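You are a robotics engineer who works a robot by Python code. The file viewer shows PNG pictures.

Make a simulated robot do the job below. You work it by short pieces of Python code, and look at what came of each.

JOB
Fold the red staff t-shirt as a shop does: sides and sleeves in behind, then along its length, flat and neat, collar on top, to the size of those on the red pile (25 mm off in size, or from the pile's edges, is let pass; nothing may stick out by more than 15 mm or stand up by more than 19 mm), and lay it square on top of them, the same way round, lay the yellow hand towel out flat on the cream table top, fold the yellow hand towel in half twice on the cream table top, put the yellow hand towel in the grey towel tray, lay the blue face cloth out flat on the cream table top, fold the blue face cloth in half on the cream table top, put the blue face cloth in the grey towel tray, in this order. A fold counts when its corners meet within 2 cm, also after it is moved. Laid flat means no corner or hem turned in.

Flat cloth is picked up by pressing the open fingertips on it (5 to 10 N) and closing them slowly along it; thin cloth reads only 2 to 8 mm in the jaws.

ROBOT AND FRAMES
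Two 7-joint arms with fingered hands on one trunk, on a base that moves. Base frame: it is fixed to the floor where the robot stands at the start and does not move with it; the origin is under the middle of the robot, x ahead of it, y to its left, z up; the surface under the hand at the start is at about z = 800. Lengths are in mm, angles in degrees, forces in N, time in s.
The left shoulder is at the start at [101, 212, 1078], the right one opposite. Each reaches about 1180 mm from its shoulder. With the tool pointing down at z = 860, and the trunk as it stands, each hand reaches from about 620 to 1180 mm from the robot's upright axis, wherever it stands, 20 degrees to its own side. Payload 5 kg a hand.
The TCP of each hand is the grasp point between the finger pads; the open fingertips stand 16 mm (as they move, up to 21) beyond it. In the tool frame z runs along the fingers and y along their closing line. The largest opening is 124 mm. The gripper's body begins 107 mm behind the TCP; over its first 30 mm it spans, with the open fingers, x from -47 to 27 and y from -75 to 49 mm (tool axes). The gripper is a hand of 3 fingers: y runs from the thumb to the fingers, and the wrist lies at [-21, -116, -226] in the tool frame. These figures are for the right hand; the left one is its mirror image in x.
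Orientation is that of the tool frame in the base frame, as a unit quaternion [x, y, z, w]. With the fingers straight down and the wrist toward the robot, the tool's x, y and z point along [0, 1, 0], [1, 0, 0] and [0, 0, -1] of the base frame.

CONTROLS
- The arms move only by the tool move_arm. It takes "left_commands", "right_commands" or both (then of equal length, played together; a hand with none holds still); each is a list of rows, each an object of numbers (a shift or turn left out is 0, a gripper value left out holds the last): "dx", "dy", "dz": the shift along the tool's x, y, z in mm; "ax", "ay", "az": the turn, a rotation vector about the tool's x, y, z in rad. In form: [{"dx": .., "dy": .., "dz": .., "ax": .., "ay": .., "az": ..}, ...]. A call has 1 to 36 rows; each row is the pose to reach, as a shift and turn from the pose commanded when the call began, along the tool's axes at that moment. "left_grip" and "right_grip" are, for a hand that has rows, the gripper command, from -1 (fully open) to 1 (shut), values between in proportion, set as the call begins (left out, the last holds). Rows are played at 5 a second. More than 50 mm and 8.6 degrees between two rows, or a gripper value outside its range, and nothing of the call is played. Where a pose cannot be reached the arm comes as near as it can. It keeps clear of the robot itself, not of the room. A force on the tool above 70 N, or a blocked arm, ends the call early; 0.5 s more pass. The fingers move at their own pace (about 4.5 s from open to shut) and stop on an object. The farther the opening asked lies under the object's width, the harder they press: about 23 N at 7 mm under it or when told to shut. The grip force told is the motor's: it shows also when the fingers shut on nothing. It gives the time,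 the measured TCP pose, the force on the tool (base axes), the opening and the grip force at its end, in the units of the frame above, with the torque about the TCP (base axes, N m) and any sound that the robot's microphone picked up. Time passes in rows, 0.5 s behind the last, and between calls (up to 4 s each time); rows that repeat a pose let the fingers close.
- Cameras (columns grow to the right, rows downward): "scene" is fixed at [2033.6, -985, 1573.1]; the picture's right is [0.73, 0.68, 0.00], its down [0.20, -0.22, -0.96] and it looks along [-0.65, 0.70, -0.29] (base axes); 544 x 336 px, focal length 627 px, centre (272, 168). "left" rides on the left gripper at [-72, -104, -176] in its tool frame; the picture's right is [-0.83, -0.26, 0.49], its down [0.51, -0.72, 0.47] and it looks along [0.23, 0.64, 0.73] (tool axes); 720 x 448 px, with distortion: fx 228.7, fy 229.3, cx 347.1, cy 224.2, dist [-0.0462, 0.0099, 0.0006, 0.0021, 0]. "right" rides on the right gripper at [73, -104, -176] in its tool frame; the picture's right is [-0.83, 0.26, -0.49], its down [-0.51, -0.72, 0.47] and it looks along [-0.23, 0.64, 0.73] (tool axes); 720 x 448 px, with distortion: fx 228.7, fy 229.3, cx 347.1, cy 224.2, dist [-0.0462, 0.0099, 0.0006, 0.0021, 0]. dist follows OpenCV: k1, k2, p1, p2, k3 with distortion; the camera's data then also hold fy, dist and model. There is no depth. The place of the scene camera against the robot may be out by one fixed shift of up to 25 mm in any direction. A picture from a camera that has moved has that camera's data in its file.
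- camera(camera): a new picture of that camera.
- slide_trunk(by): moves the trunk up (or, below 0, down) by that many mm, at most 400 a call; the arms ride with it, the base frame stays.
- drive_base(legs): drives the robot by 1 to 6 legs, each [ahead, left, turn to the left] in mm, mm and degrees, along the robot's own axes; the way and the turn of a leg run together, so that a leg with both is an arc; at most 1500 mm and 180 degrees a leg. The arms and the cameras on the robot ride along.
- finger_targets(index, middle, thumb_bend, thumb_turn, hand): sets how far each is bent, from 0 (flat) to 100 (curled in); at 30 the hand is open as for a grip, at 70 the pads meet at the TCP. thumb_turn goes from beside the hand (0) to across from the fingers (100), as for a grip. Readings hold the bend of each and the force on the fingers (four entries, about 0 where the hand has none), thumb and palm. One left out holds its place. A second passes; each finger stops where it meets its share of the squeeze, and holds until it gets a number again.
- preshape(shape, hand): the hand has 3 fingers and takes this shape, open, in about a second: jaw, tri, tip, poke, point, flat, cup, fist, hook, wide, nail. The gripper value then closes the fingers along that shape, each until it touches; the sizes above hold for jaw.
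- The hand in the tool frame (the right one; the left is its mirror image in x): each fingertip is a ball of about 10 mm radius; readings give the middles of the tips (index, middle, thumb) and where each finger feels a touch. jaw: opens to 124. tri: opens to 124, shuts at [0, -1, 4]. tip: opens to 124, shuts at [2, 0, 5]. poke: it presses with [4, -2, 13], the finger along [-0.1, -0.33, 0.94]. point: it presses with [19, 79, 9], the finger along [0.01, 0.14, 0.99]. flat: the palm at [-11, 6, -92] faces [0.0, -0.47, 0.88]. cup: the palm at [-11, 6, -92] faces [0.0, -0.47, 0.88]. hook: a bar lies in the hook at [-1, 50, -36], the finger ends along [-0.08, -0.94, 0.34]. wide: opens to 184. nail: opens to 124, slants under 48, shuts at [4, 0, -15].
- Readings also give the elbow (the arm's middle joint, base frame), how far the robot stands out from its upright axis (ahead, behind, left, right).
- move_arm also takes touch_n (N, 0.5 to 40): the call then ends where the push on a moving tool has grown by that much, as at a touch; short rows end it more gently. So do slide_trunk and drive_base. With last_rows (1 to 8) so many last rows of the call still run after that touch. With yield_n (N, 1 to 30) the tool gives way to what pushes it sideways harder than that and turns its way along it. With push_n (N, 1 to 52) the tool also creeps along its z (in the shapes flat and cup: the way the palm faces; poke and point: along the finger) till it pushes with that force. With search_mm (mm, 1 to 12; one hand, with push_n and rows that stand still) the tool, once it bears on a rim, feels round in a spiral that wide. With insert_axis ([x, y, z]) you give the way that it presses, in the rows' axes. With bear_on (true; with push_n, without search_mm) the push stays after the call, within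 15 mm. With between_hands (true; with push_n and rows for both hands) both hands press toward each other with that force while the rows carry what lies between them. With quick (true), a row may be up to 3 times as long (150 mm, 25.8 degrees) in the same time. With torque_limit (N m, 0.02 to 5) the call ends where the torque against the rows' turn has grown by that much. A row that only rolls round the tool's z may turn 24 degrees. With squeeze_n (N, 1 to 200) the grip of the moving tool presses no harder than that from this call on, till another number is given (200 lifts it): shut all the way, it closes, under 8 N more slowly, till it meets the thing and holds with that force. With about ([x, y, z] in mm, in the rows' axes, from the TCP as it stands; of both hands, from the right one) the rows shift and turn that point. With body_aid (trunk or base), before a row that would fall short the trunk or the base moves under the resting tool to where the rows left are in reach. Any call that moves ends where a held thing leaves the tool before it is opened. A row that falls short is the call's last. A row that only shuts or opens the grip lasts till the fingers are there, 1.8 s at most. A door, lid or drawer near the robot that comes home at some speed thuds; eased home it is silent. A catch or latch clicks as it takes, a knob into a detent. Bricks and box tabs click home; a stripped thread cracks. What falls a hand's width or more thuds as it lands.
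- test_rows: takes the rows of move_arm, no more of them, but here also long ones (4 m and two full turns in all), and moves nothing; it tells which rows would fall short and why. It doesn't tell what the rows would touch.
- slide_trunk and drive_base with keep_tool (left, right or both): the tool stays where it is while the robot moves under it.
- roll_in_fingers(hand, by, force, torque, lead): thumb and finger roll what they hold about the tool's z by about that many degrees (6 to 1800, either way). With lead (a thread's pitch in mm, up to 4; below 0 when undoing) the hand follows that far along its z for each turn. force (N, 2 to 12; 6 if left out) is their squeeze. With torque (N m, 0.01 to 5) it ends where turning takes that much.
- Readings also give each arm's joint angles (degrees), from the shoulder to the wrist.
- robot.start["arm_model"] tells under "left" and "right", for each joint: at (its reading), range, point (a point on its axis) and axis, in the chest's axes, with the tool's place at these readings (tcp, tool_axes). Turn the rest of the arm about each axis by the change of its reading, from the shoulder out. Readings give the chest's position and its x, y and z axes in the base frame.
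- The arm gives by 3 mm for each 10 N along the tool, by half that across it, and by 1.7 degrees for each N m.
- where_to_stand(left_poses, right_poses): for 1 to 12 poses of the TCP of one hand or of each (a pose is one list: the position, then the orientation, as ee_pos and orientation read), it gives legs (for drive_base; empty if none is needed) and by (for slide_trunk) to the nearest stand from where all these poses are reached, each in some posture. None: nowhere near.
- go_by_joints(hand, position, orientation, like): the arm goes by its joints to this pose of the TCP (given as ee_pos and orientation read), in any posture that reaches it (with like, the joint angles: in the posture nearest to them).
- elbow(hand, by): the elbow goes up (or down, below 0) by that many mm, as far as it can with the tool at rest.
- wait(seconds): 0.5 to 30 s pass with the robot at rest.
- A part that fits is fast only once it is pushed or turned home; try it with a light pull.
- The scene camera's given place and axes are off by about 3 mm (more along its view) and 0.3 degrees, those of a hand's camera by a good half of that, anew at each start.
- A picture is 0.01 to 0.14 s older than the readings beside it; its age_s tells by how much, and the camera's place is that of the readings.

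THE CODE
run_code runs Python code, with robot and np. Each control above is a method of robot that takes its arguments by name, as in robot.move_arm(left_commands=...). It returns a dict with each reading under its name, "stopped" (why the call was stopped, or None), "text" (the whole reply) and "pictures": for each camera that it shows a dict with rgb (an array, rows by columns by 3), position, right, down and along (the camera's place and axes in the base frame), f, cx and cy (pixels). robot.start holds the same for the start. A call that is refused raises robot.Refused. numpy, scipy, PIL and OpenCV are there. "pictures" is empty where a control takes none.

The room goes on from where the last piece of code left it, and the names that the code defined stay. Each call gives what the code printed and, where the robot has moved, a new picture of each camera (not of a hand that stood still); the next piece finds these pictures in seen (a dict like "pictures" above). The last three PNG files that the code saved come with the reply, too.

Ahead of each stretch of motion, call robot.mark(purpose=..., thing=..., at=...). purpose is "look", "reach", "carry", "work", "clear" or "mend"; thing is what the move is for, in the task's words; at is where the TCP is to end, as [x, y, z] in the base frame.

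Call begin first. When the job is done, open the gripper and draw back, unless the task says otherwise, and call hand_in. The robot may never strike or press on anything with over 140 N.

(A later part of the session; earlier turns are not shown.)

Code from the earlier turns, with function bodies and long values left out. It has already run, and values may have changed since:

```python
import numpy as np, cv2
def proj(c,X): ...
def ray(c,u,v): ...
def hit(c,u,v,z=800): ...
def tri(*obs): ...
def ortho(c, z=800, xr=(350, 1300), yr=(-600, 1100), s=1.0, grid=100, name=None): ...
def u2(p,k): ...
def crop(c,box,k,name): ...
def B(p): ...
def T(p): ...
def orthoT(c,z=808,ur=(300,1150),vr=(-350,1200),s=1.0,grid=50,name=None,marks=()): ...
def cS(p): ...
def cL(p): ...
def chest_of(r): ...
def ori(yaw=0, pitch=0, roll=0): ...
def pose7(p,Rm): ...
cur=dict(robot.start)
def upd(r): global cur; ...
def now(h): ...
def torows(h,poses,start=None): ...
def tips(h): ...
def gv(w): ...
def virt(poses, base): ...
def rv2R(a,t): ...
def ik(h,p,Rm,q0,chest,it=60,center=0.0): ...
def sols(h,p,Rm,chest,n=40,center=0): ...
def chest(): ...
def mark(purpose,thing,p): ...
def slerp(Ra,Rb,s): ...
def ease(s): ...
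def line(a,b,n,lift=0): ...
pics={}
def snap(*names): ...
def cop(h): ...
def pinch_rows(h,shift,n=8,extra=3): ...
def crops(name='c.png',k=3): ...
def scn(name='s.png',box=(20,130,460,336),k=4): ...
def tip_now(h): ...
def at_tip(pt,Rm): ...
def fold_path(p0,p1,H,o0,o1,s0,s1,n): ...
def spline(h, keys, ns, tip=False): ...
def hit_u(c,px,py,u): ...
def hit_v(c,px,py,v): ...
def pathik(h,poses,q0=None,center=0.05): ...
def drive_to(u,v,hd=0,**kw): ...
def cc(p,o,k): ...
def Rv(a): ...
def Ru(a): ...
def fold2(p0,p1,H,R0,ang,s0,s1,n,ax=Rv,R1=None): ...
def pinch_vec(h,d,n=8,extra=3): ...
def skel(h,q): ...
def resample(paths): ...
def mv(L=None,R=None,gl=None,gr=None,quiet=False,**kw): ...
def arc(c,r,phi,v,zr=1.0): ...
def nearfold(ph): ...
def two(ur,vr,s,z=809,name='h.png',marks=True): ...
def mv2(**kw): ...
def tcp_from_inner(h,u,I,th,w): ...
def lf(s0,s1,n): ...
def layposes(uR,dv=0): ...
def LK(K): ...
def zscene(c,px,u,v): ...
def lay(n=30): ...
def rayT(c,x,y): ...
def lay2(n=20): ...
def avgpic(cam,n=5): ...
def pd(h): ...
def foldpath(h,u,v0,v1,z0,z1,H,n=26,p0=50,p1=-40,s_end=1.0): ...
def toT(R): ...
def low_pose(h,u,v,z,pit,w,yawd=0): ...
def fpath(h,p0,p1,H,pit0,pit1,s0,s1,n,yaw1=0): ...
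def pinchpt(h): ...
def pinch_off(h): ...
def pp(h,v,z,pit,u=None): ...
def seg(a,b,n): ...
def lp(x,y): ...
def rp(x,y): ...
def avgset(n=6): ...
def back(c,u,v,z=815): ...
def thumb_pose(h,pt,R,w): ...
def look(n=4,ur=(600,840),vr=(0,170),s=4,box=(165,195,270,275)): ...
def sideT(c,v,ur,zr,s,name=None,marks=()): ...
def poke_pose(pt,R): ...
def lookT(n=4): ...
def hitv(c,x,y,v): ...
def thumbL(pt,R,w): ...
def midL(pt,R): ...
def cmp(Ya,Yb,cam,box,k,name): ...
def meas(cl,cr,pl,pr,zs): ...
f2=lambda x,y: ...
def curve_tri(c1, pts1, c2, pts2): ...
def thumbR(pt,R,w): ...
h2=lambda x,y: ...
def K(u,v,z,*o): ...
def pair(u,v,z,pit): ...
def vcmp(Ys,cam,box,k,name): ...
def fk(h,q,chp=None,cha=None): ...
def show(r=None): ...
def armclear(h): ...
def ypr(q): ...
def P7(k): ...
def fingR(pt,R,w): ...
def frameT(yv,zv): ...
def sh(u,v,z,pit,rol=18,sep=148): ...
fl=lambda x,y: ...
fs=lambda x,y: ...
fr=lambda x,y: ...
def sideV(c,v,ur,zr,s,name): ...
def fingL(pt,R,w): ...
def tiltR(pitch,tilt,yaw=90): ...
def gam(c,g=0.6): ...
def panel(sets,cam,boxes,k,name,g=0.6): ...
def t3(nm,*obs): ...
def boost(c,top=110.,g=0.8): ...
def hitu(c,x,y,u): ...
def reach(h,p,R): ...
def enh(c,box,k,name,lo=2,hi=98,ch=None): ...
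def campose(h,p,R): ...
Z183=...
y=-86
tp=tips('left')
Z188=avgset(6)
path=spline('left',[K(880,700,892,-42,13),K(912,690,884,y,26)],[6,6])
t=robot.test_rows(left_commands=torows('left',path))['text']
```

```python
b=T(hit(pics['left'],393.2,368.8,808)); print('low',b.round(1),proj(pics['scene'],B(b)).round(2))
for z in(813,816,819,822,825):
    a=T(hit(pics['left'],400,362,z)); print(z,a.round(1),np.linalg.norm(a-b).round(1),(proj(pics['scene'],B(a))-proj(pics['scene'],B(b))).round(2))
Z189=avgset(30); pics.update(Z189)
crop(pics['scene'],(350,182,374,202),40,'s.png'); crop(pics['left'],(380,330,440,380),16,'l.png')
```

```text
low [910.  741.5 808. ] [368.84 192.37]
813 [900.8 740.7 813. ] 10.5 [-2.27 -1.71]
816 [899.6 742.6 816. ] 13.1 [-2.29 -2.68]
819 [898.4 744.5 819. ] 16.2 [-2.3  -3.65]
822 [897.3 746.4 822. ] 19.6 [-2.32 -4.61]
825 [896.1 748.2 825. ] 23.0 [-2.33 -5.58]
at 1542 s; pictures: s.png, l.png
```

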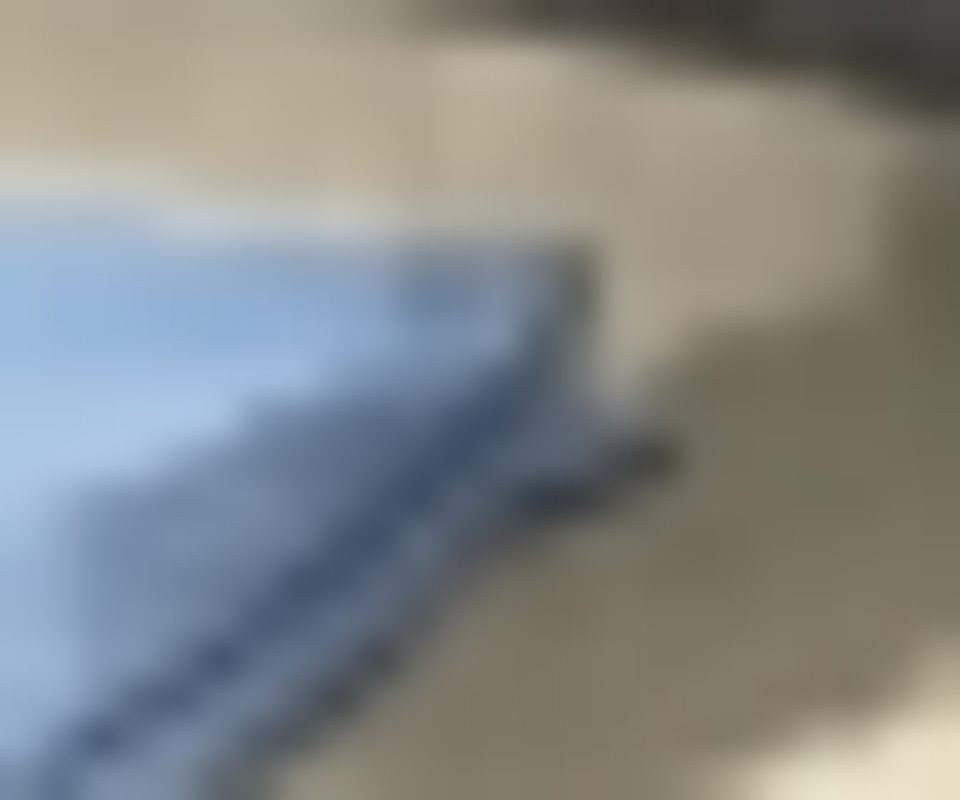

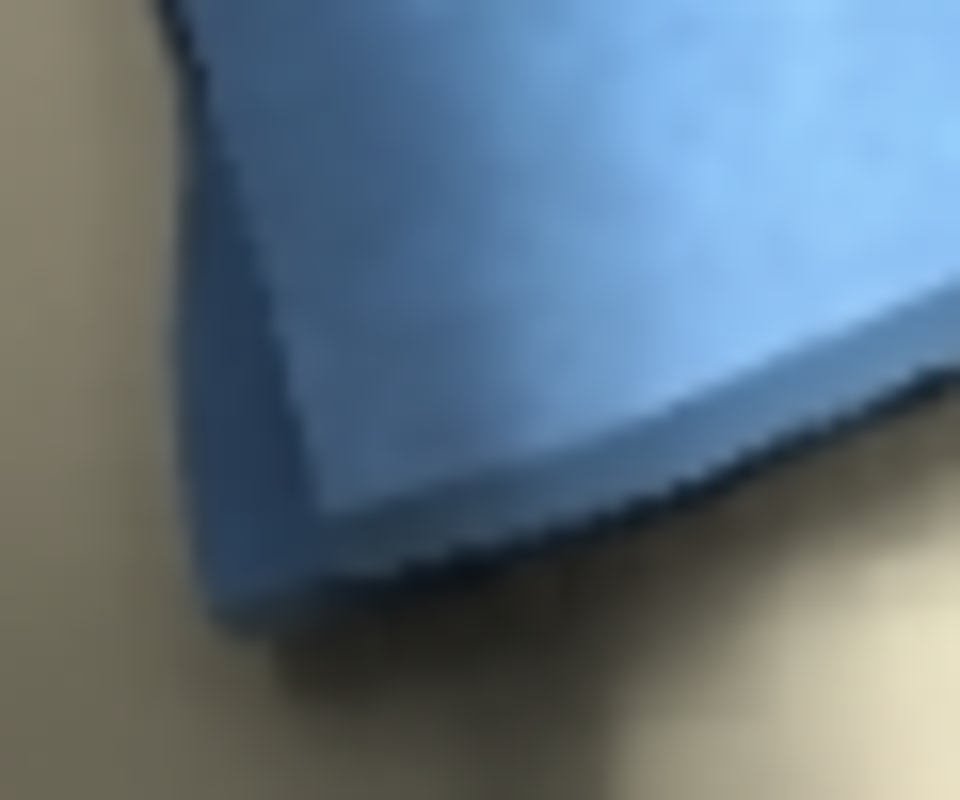

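```python
R_=ori(y,1); w=58
pA,_=fingL((878,520,820),R_,w); print(pA.round(1))
path=spline('left',[(pA+[8,35,45],ori(y,8)),(pA+[0,0,14],R_)],[5,4])
t=robot.test_rows(left_commands=torows('left',path+[(pA,R_)]))['text']; print(t[:200])
if t.startswith('every'):
    mark('reach','blue face cloth',pA)
    mv2(L=path)
    tp=tips('left'); print(armclear('left'),tp.round())
    Z190=avgset(4); pics.update(Z190)
    orthoT(pics['left'],z=813,ur=(780,980),vr=(460,660),s=4,name='o.png',marks=[tuple(x[:2]) for x in tp])
```

```text
[871.8 559.  824.1]
every row is in reach
left fingertips at the last pose, as now bent (base frame): [[794.0, 626.0, 819.0], [818.0, 629.0, 819.0], [788.0, 703.0, 820.0]]
t 1544.0 stopped: None
  left [872.2 560.  838.2] F [0.5, -0.2, -1.4] w 58.1 g 0.0 q [75, 31, -67, 57, 100, -64, -68] elb [ 489.  862. 1142.]
  right [ 543.5 -182.9  981. ] F [-0.6, -0.2, 0.6] w 58.0 g 0.1 q [44, 77, -42, 67, 153, -79, -103] elb [  83. -203. 1242.]
[([488.0, 862.0], 1082), ([627.0, 798.0], 1042), ([706.0, 762.0], 1026), ([774.0, 731.0], 1019), ([885.0, 680.0], 1007)] [[866. 522. 833.]
 [890. 522. 833.]
 [870. 599. 836.]]
at 1544 s; pictures: scene, left, o.png
```

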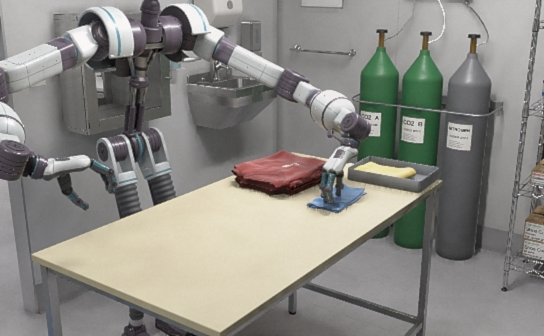

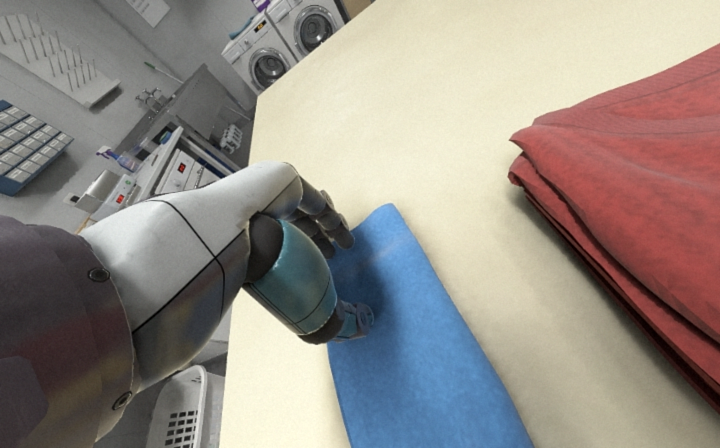

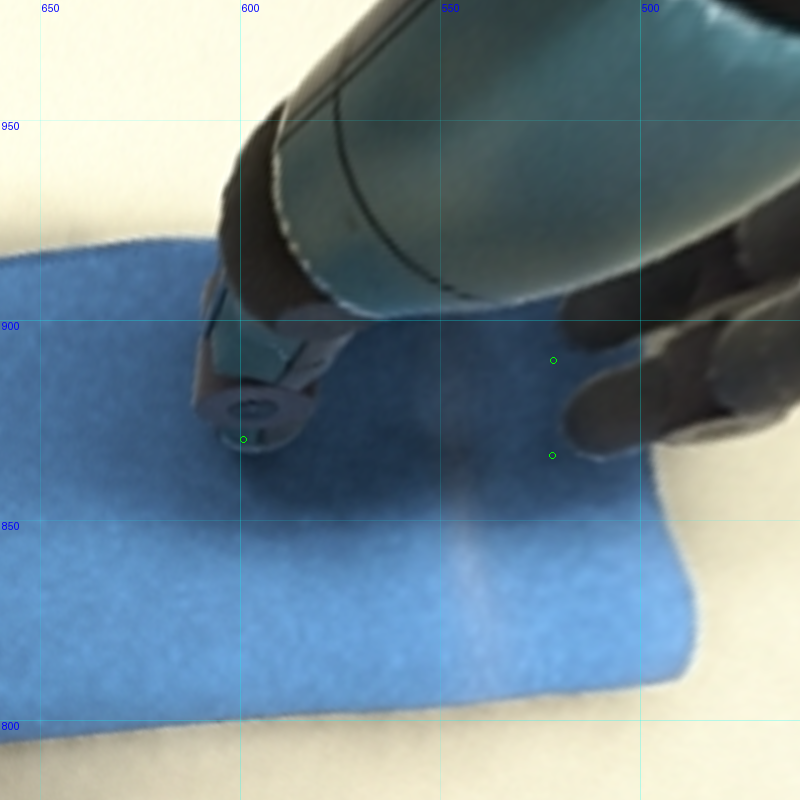

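```python
r=mv(L=spline('left',[K(872,557,818,y,2.5)],[5]),touch_n=2.5,quiet=True)
print(tips('left').round())
mv2(L=[now('left')]*5,push_n=6,quiet=True)
mv2(L=[now('left')]*12,gl=1,push_n=7)
print(pd('left'),tips('left').round())
Z191=avgset(4); pics.update(Z191)
crop(pics['scene'],(295,165,380,220),12,'s.png')
crop(pics['left'],(250,170,530,448),4,'l.png')
```

```text
!! stopped in row 5 (left hand): the force on the tool changed by as much as was asked; the commanded pose now lies on the row's line, as far along as the tool got []
[[868. 516. 821.]
 [890. 518. 820.]
 [870. 596. 821.]]
t 1552.2 stopped: None
  left [871.9 557.2 824.1] F [-0.2, 0.3, 7.0] w 0.0 g 14.3 q [74, 30, -66, 55, 101, -63, -71] elb [ 485.  856. 1131.]
  right [ 542.9 -183.   981.2] F [-0.3, 0.0, 0.6] w 58.0 g 0.0 q [44, 77, -42, 67, 153, -79, -103] elb [  83. -203. 1242.]
[26.1 31.1] [[864. 552. 820.]
 [888. 552. 819.]
 [870. 577. 820.]]
at 1552 s; pictures: scene, left, s.png, l.png
```

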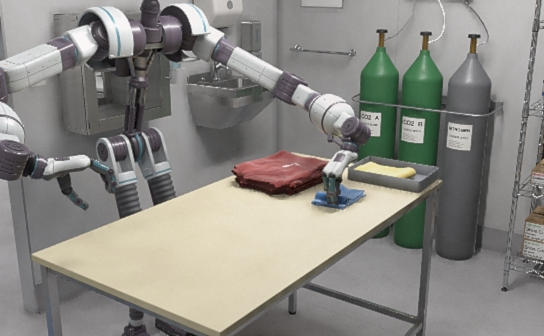

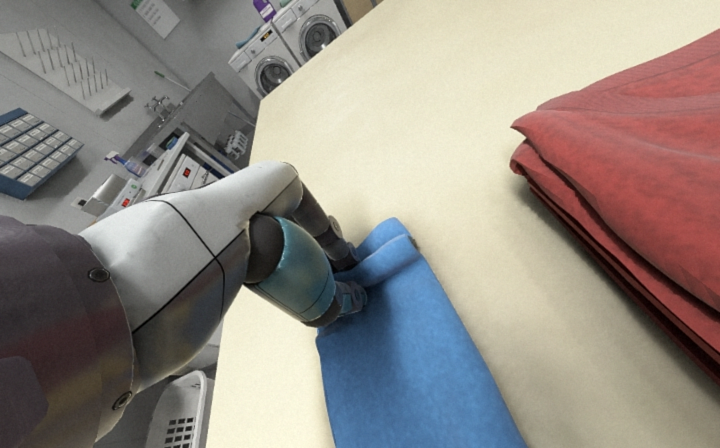

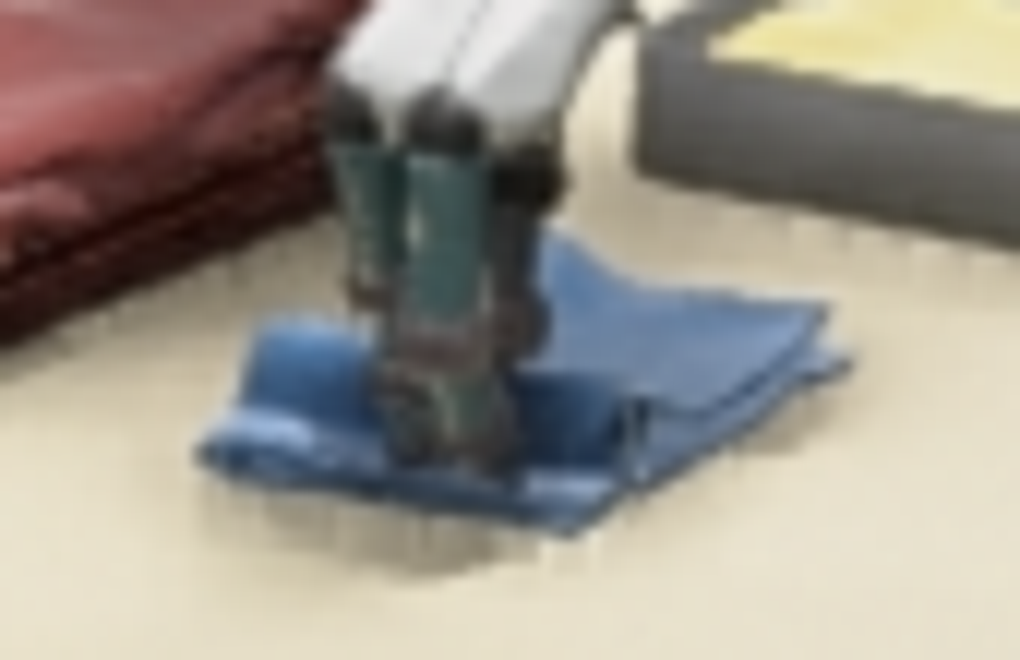

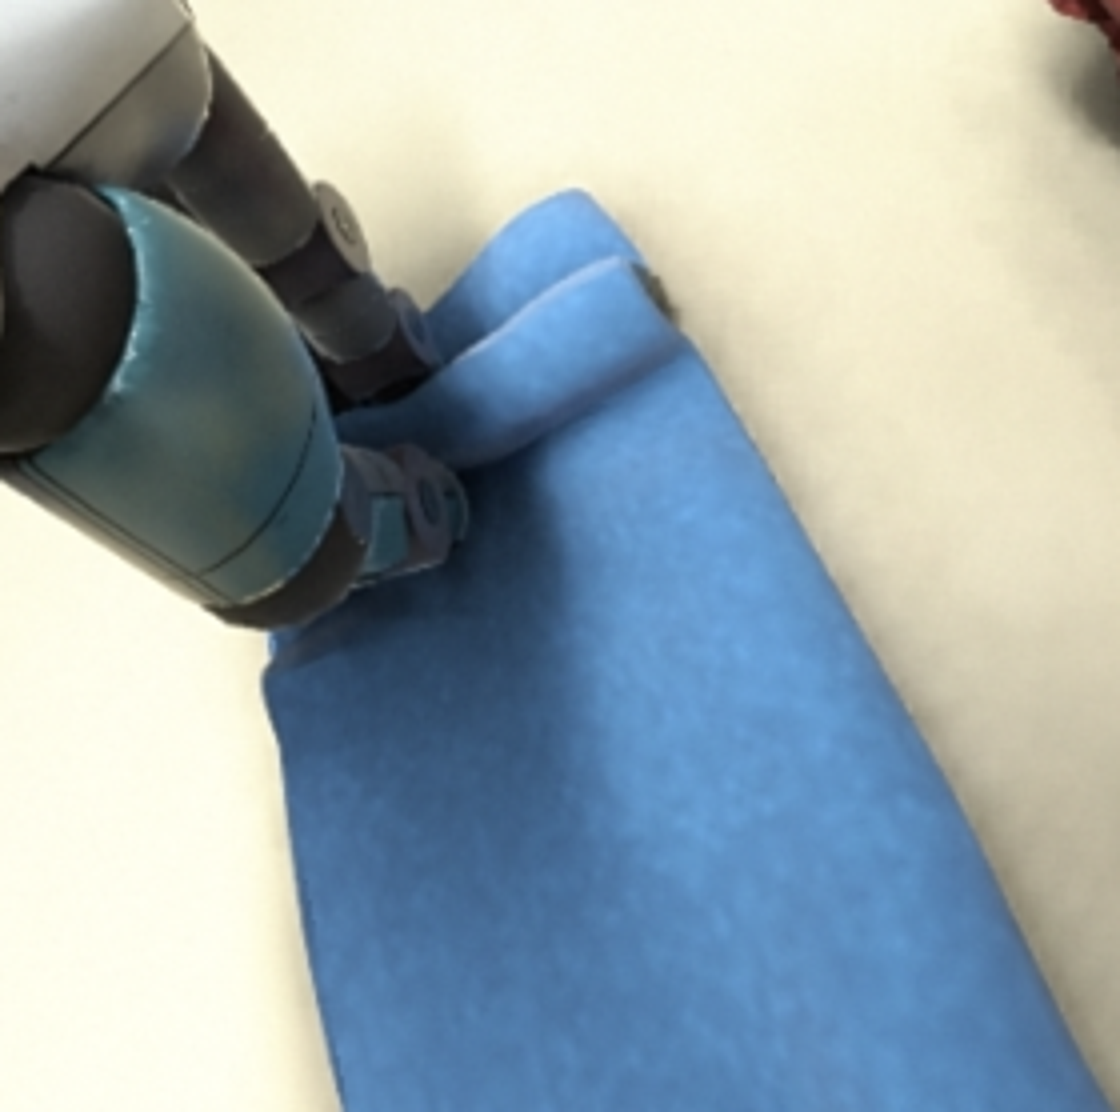

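```python
orthoT(Z183['left'],z=852,ur=(700,1100),vr=(800,1100),s=2.5,name='o.png',grid=20)
path=spline('left',[K(872,560,852,y,2),K(868,600,950,y+3,2),K(850,680,1055,-62,3),K(815,830,1080,-22,3),K(765,935,1075,0,3),K(728,940,1058,2,3)],[3,5,5,5,5,3])
t=robot.test_rows(left_commands=torows('left',path))['text']; print(t[:200])
if t.startswith('every'):
    mark('carry','blue face cloth',(728,940,1058))
    mv2(L=path)
    print(pd('left'))
    Z192=avgset(10); Z192=avgset(8); pics.update(Z192)
    crop(pics['scene'],(320,100,410,190),10,'s.png')
    crop(pics['left'],(230,180,500,448),4,'l.png')
```

```text
every row is in reach
left fingertips at the last pose, as now bent (base frame): [[612.0, 1018.0, 1050.0], [609.0, 1042.0, 1050.0], [586.0, 1022.0, 1049.0]]
t 1558.1 stopped: None
  left [ 730.4  940.7 1054. ] F [0.4, -0.2, -1.5] w 0.0 g 13.9 q [72, 85, -64, 110, 60, -52, 42] elb [ 207. 1150. 1318.]
  right [ 543.6 -183.   980.6] F [-0.3, 0.1, 0.5] w 58.0 g 0.0 q [44, 77, -42, 67, 153, -79, -103] elb [  83. -203. 1242.]
[28.1 28.8]
at 1559 s; pictures: scene, left, o.png, s.png, l.png
```

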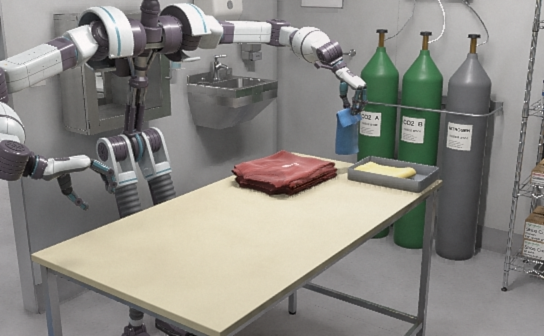

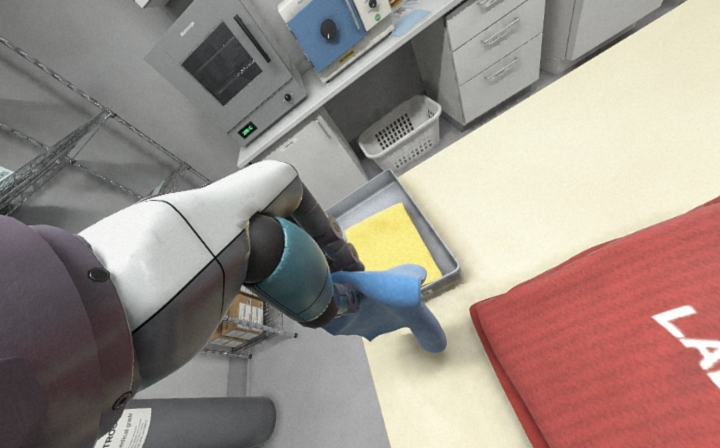

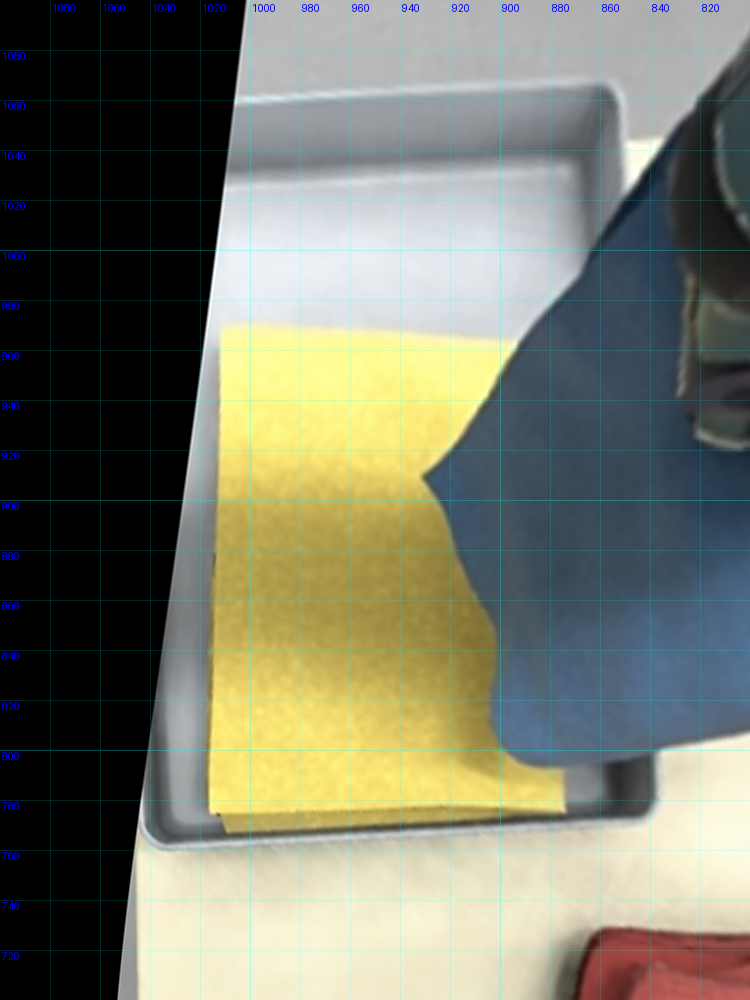

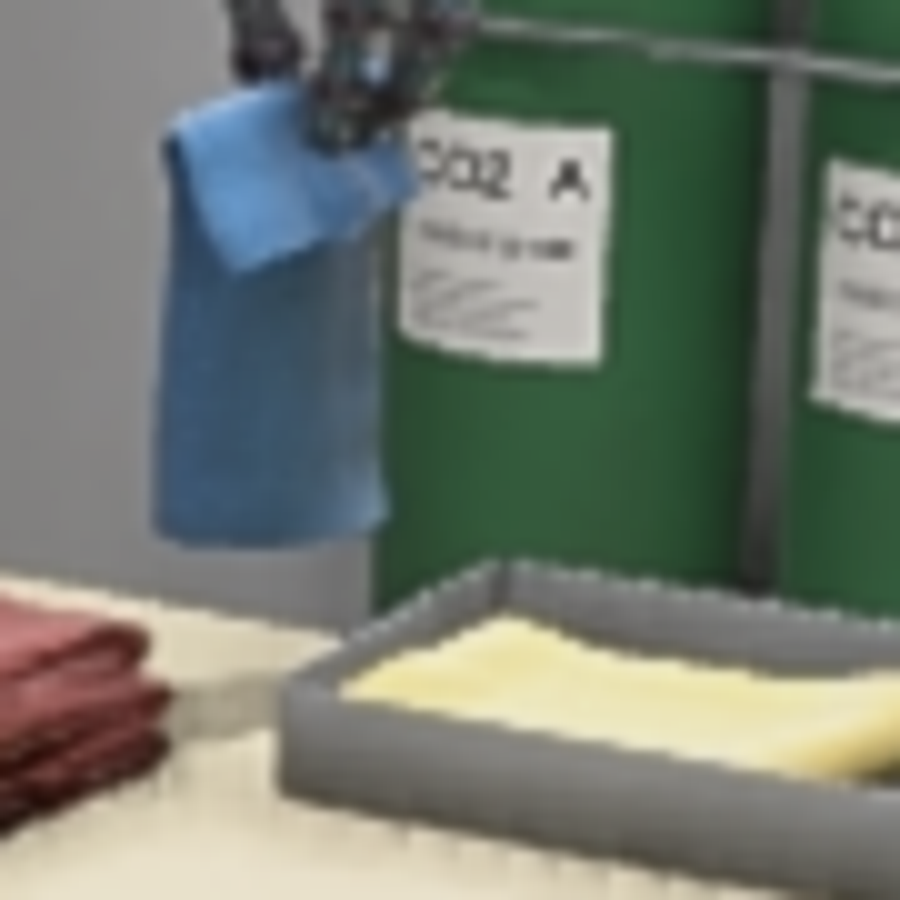

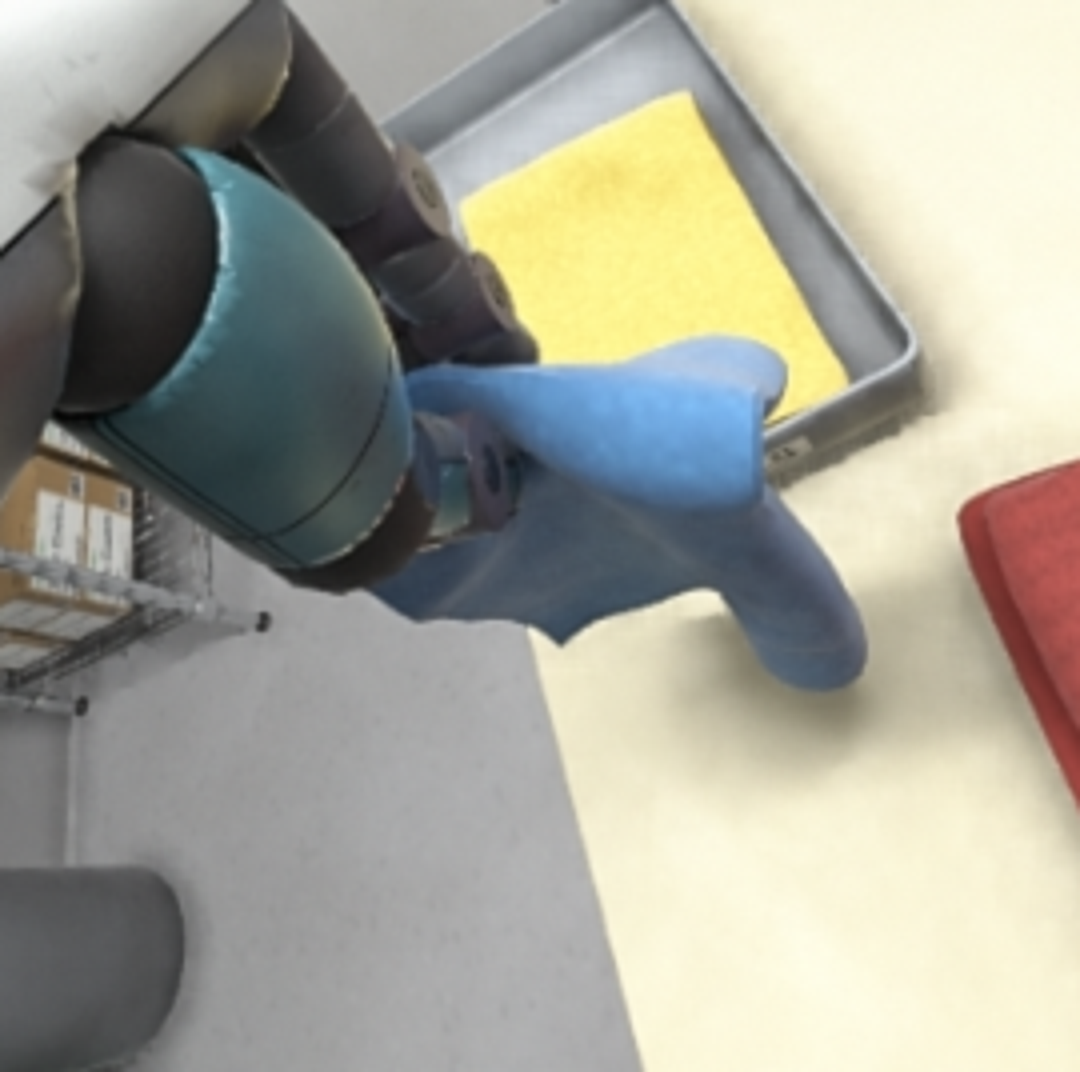

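```python
t3('fold',(pics['left'],438,346),(pics['scene'],338,154.3))
for z in (872,): 
    print('topcorner',T(hit(pics['left'],370.5,341,z)).round(),'notch',T(hit(pics['left'],407,327,z)).round(),'fold',T(hit(pics['left'],440,348,z)).round())
t3('hem',(pics['left'],370.5,341),(pics['scene'],355,151.5))
print(tips('left').round())
```

```text
fold [678. 917. 875.] [1.5 1.5]
topcorner [ 717. 1010.  872.] notch [716. 949. 872.] fold [676. 917. 872.]
hem [ 712. 1006.  874.] [5.7 5.7]
[[ 734.  933. 1050.]
 [ 737.  956. 1048.]
 [ 709.  946. 1050.]]
at 1559 s; pictures: none, as the robot has not moved
```

```python
path=spline('left',[K(746,936,1040,20,3),K(755,936,998,20,3),K(795,936,982,20,6),K(820,936,946,20,11),K(836,936,908,20,16),K(852,936,882,20,20)],[4,4,4,4,4,4])
t=robot.test_rows(left_commands=torows('left',path))['text']; print(t[:200])
if t.startswith('every'):
    mark('carry','blue face cloth',(852,936,882))
    mv2(L=path)
    print(pd('left'),armclear('left'))
    Z193=avgset(8); pics.update(Z193)
    crop(pics['scene'],(325,130,445,200),9,'s.png')
    crop(pics['left'],(230,180,530,448),4,'l.png')
```

```text
every row is in reach
left fingertips at the last pose, as now bent (base frame): [[735.0, 1031.0, 879.0], [728.0, 1053.0, 879.0], [709.0, 1033.0, 871.0]]
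t 1564.3 stopped: None
  left [851.8 936.9 882.4] F [0.9, -0.6, -1.4] w 0.0 g 13.9 q [62, 67, -69, 94, 11, -50, 86] elb [ 302. 1092. 1201.]
  right [ 543.5 -183.   980.7] F [-0.5, 0.0, 0.6] w 58.0 g 0.0 q [44, 77, -42, 67, 153, -79, -103] elb [  83. -203. 1242.]
[28.3 28.7] [([302.0, 1092.0], 1141), ([431.0, 1022.0], 1078), ([505.0, 983.0], 1049), ([568.0, 949.0], 1032), ([671.0, 893.0], 1001)]
at 1564 s; pictures: scene, left, s.png, l.png
```

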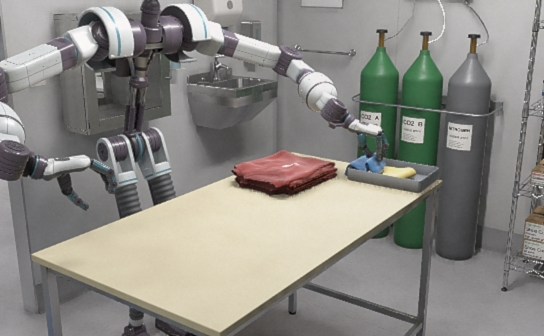

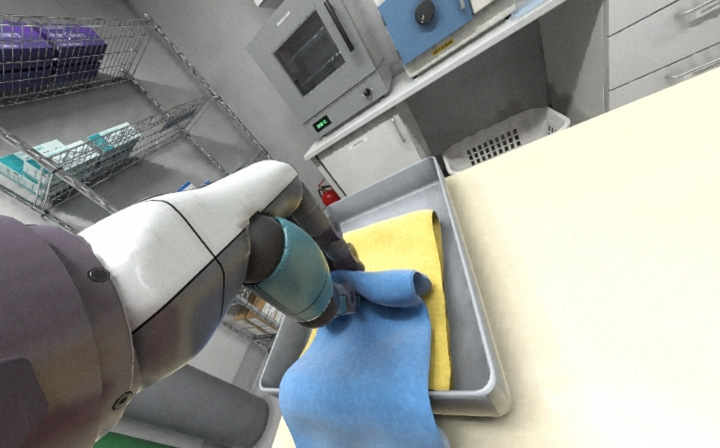

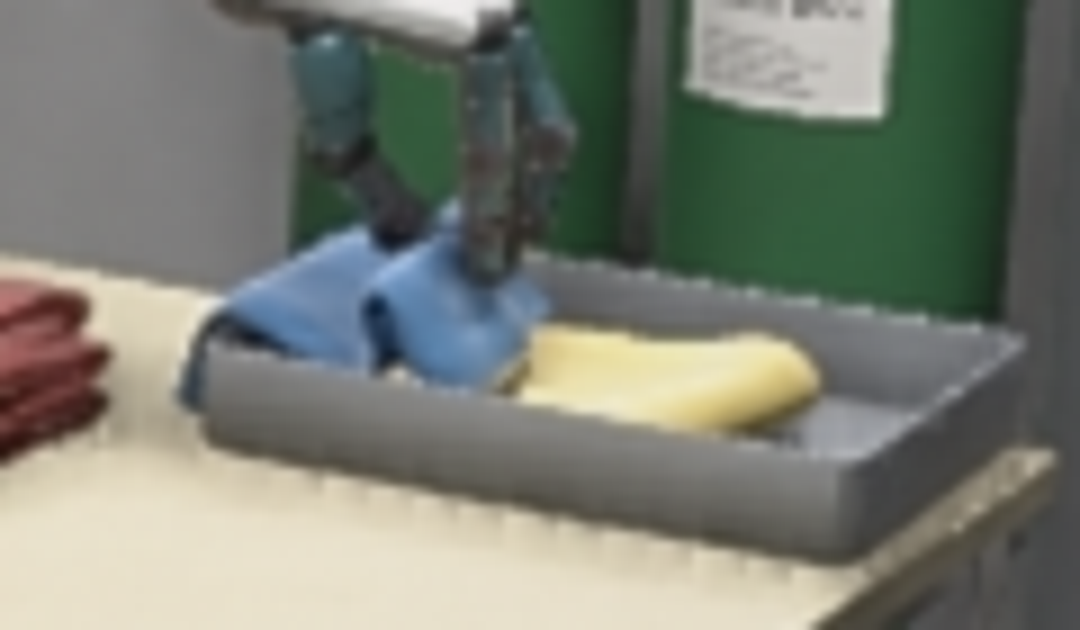

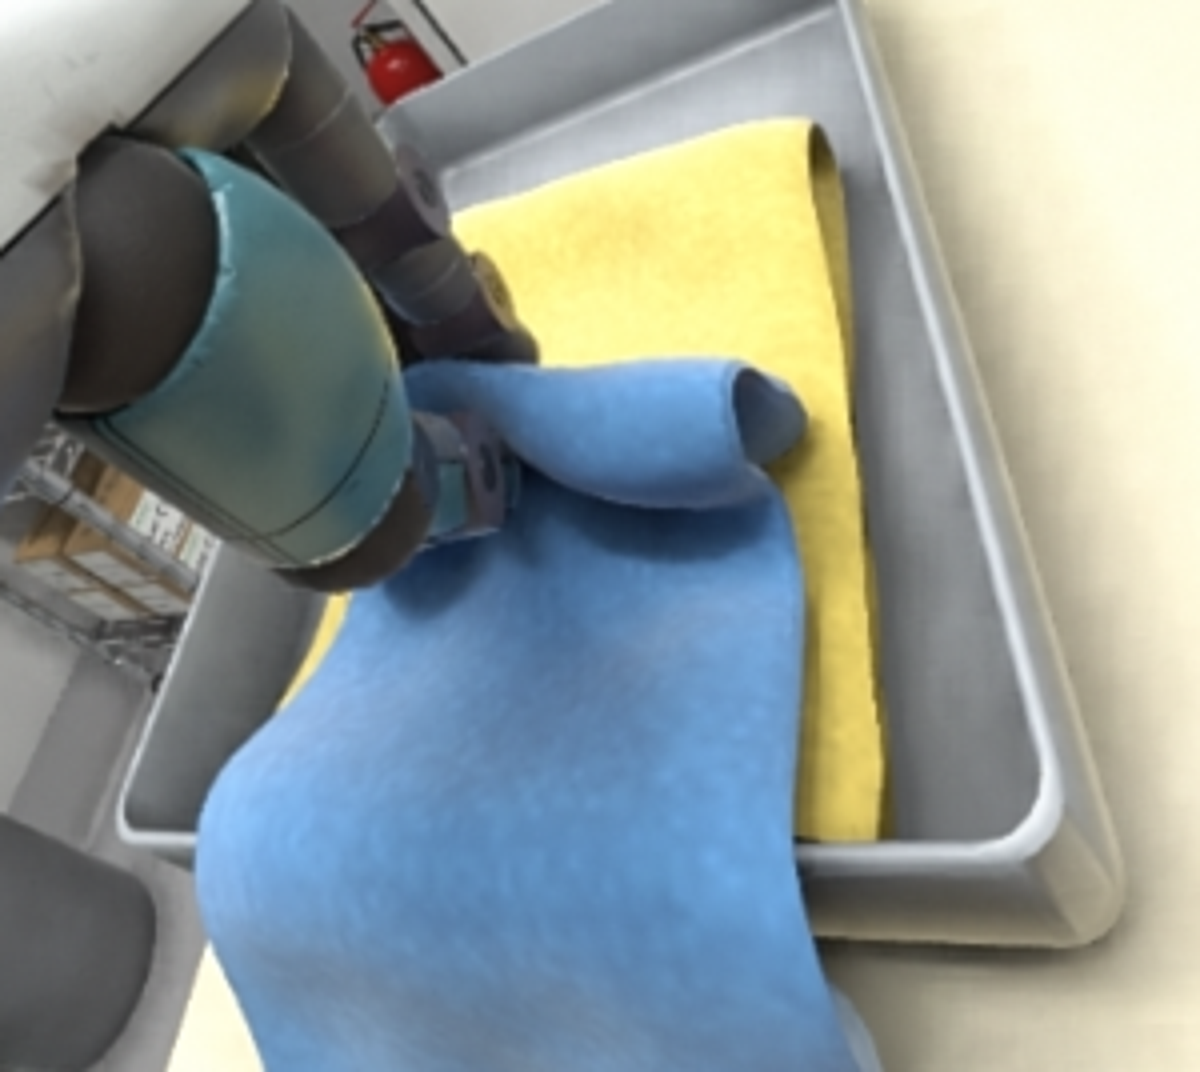

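```python
mv2(L=spline('left',[K(884,937,884,18,23)],[6]))
Z194=avgset(8); pics.update(Z194)
crop(pics['scene'],(325,130,445,200),9,'s.png')
crop(pics['left'],(230,180,530,448),4,'l.png')
orthoT(pics['left'],z=858,ur=(680,900),vr=(820,1060),s=4,name='o.png',grid=20)
```

```text
t 1566.0 stopped: None
  left [884.  936.1 883.9] F [0.7, -0.2, -1.1] w 0.0 g 14.3 q [63, 64, -69, 90, 7, -46, 87] elb [ 316. 1081. 1192.]
  right [ 543.6 -183.   980.6] F [-0.1, 0.1, 0.7] w 58.0 g 0.2 q [44, 77, -42, 67, 153, -79, -103] elb [  83. -203. 1242.]
at 1566 s; pictures: scene, left, s.png, l.png, o.png
```

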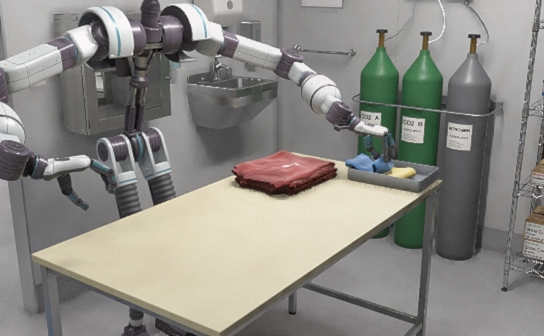

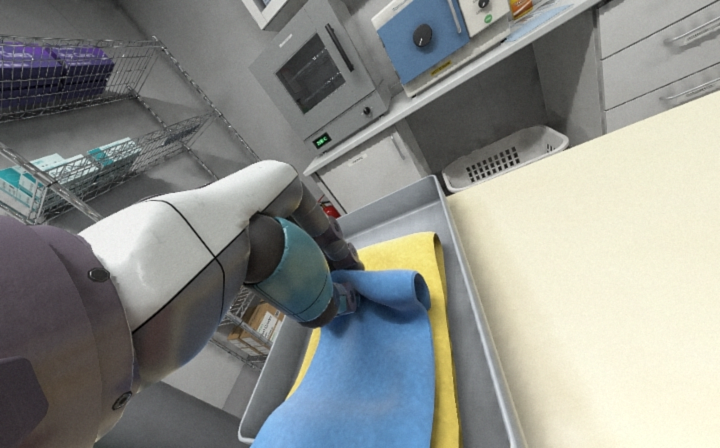

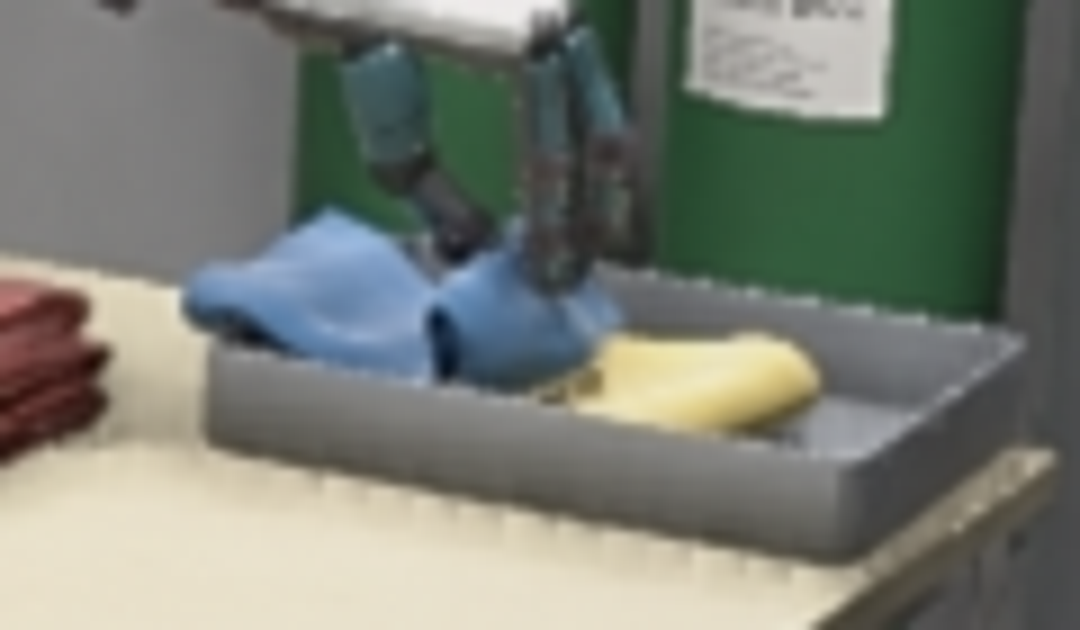

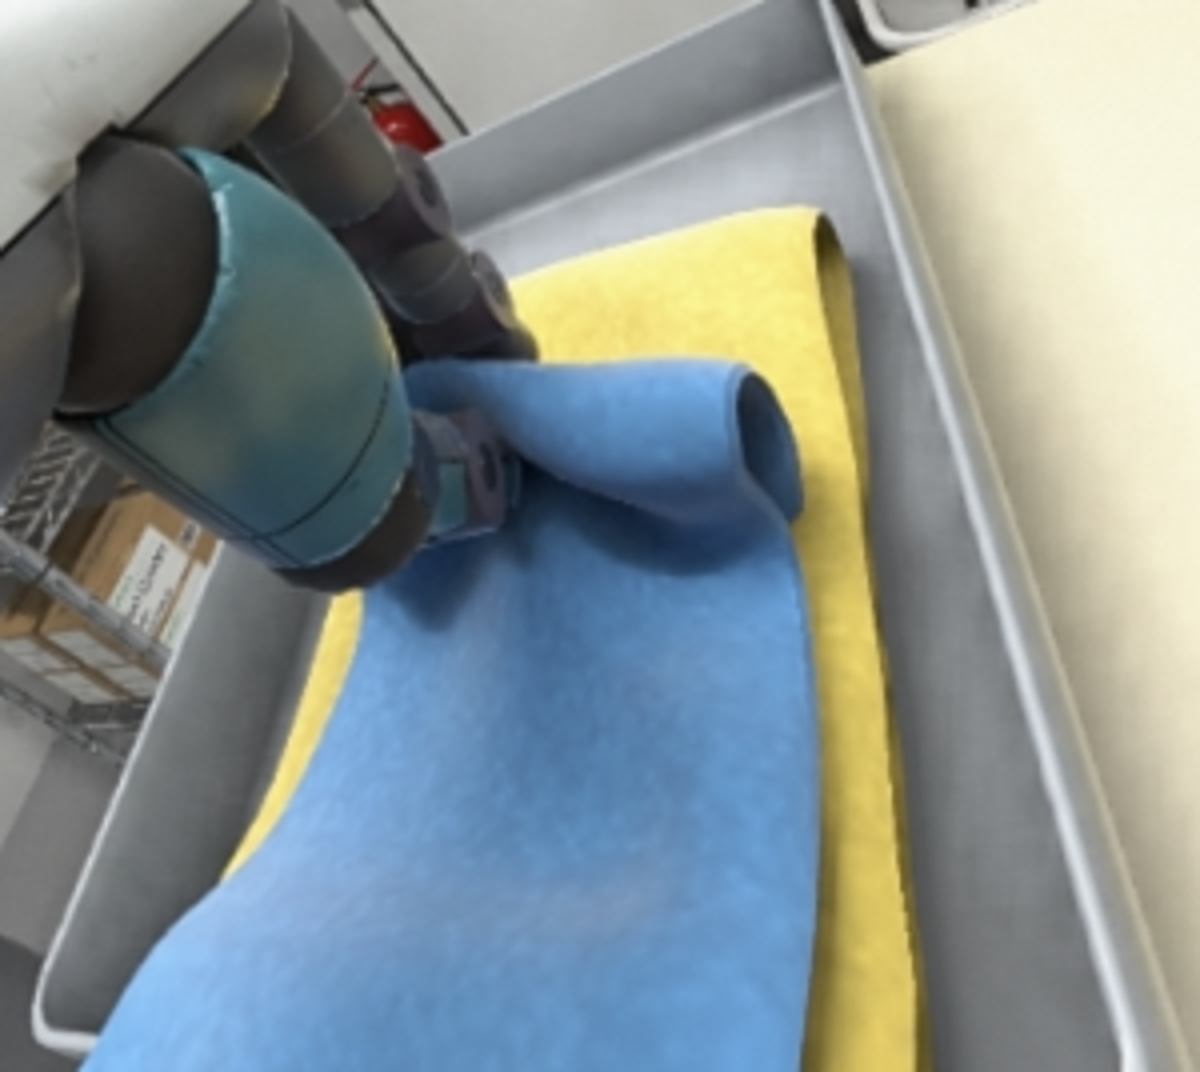

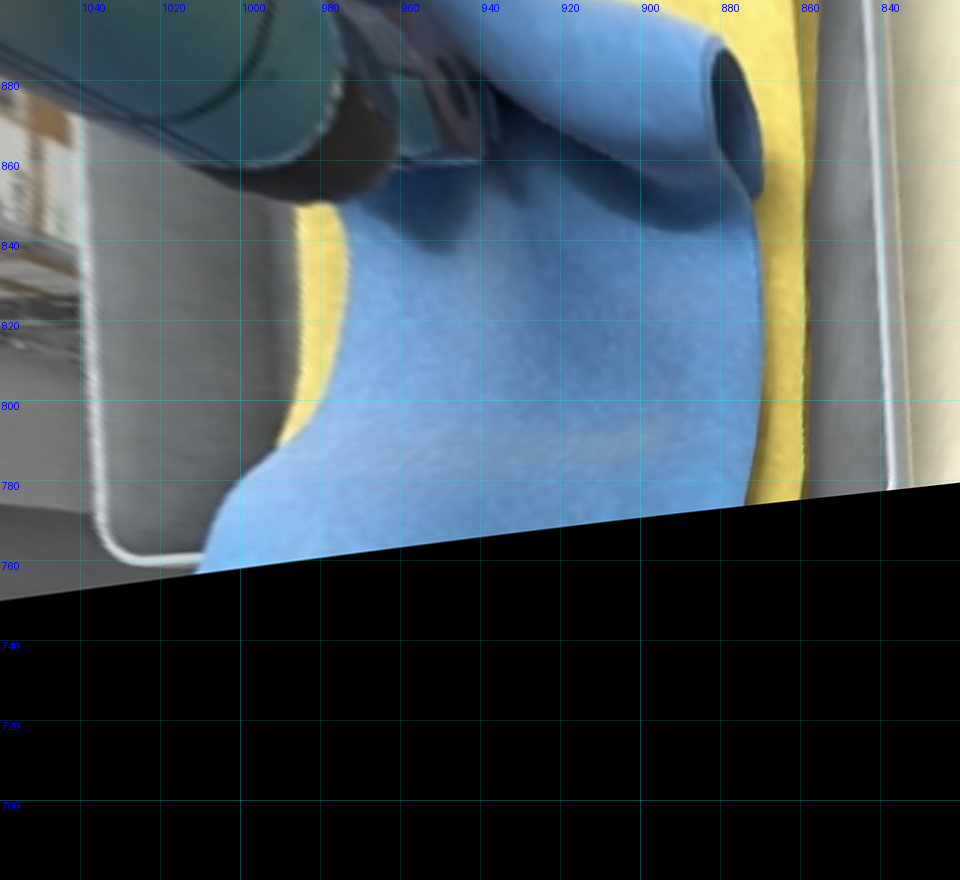

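```python
def hitv(c,x,y,v):
    a=T(hit(c,x,y,800)); b=T(hit(c,x,y,900)); s=(v-a[1])/(b[1]-a[1]); return a+(b-a)*s
print('fold',hitv(pics['scene'],345.3,163.3,880).round(),'hem',hitv(pics['scene'],361.9,153.1,1000).round(),'rimcorner',hitv(pics['scene'],348.3,168,843).round())
```

```text
fold [731. 880. 855.] hem [ 741. 1000.  871.] rimcorner [766. 843. 851.]
at 1566 s; pictures: none, as the robot has not moved
```

```python
mark('clear','blue face cloth',(880,940,935))
mv2(L=[now('left')]*7,gl=gv(46),quiet=True)
Rs=ori(0,28)
ps,_=thumbL((712,965,880),Rs,46); print(ps.round())
path=spline('left',[K(872,938,925,16,24),K(800,952,940,8,26),(ps+[0,0,8],Rs)],[4,4,5])
t=robot.test_rows(left_commands=torows('left',path))['text']; print(t[:200])
if t.startswith('every'):
    mark('reach','blue face cloth',ps)
    mv2(L=path)
    print(armclear('left'),tips('left').round())
    Z195=avgset(8); pics.update(Z195)
    crop(pics['scene'],(325,130,445,200),9,'s.png')
    crop(pics['left'],(250,170,520,400),4,'l.png')
```

```text
[740. 965. 900.]
every row is in reach
left fingertips at the last pose, as now bent (base frame): [[646.0, 1047.0, 919.0], [643.0, 1070.0, 919.0], [585.0, 1047.0, 889.0]]
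t 1571.3 stopped: None
  left [740.  965.8 908.7] F [0.7, -0.4, -1.5] w 44.6 g 0.2 q [47, 85, -66, 106, -19, -28, 108] elb [ 192. 1151. 1286.]
  right [ 543.4 -182.9  980.8] F [-0.6, 0.2, 0.6] w 58.0 g 0.1 q [44, 77, -42, 67, 153, -79, -103] elb [  83. -203. 1242.]
[([192.0, 1151.0], 1225), ([311.0, 1093.0], 1132), ([380.0, 1061.0], 1086), ([437.0, 1033.0], 1054), ([533.0, 987.0], 999)] [[771. 958. 919.]
 [772. 982. 920.]
 [712. 965. 889.]]
at 1571 s; pictures: scene, left, s.png, l.png
```

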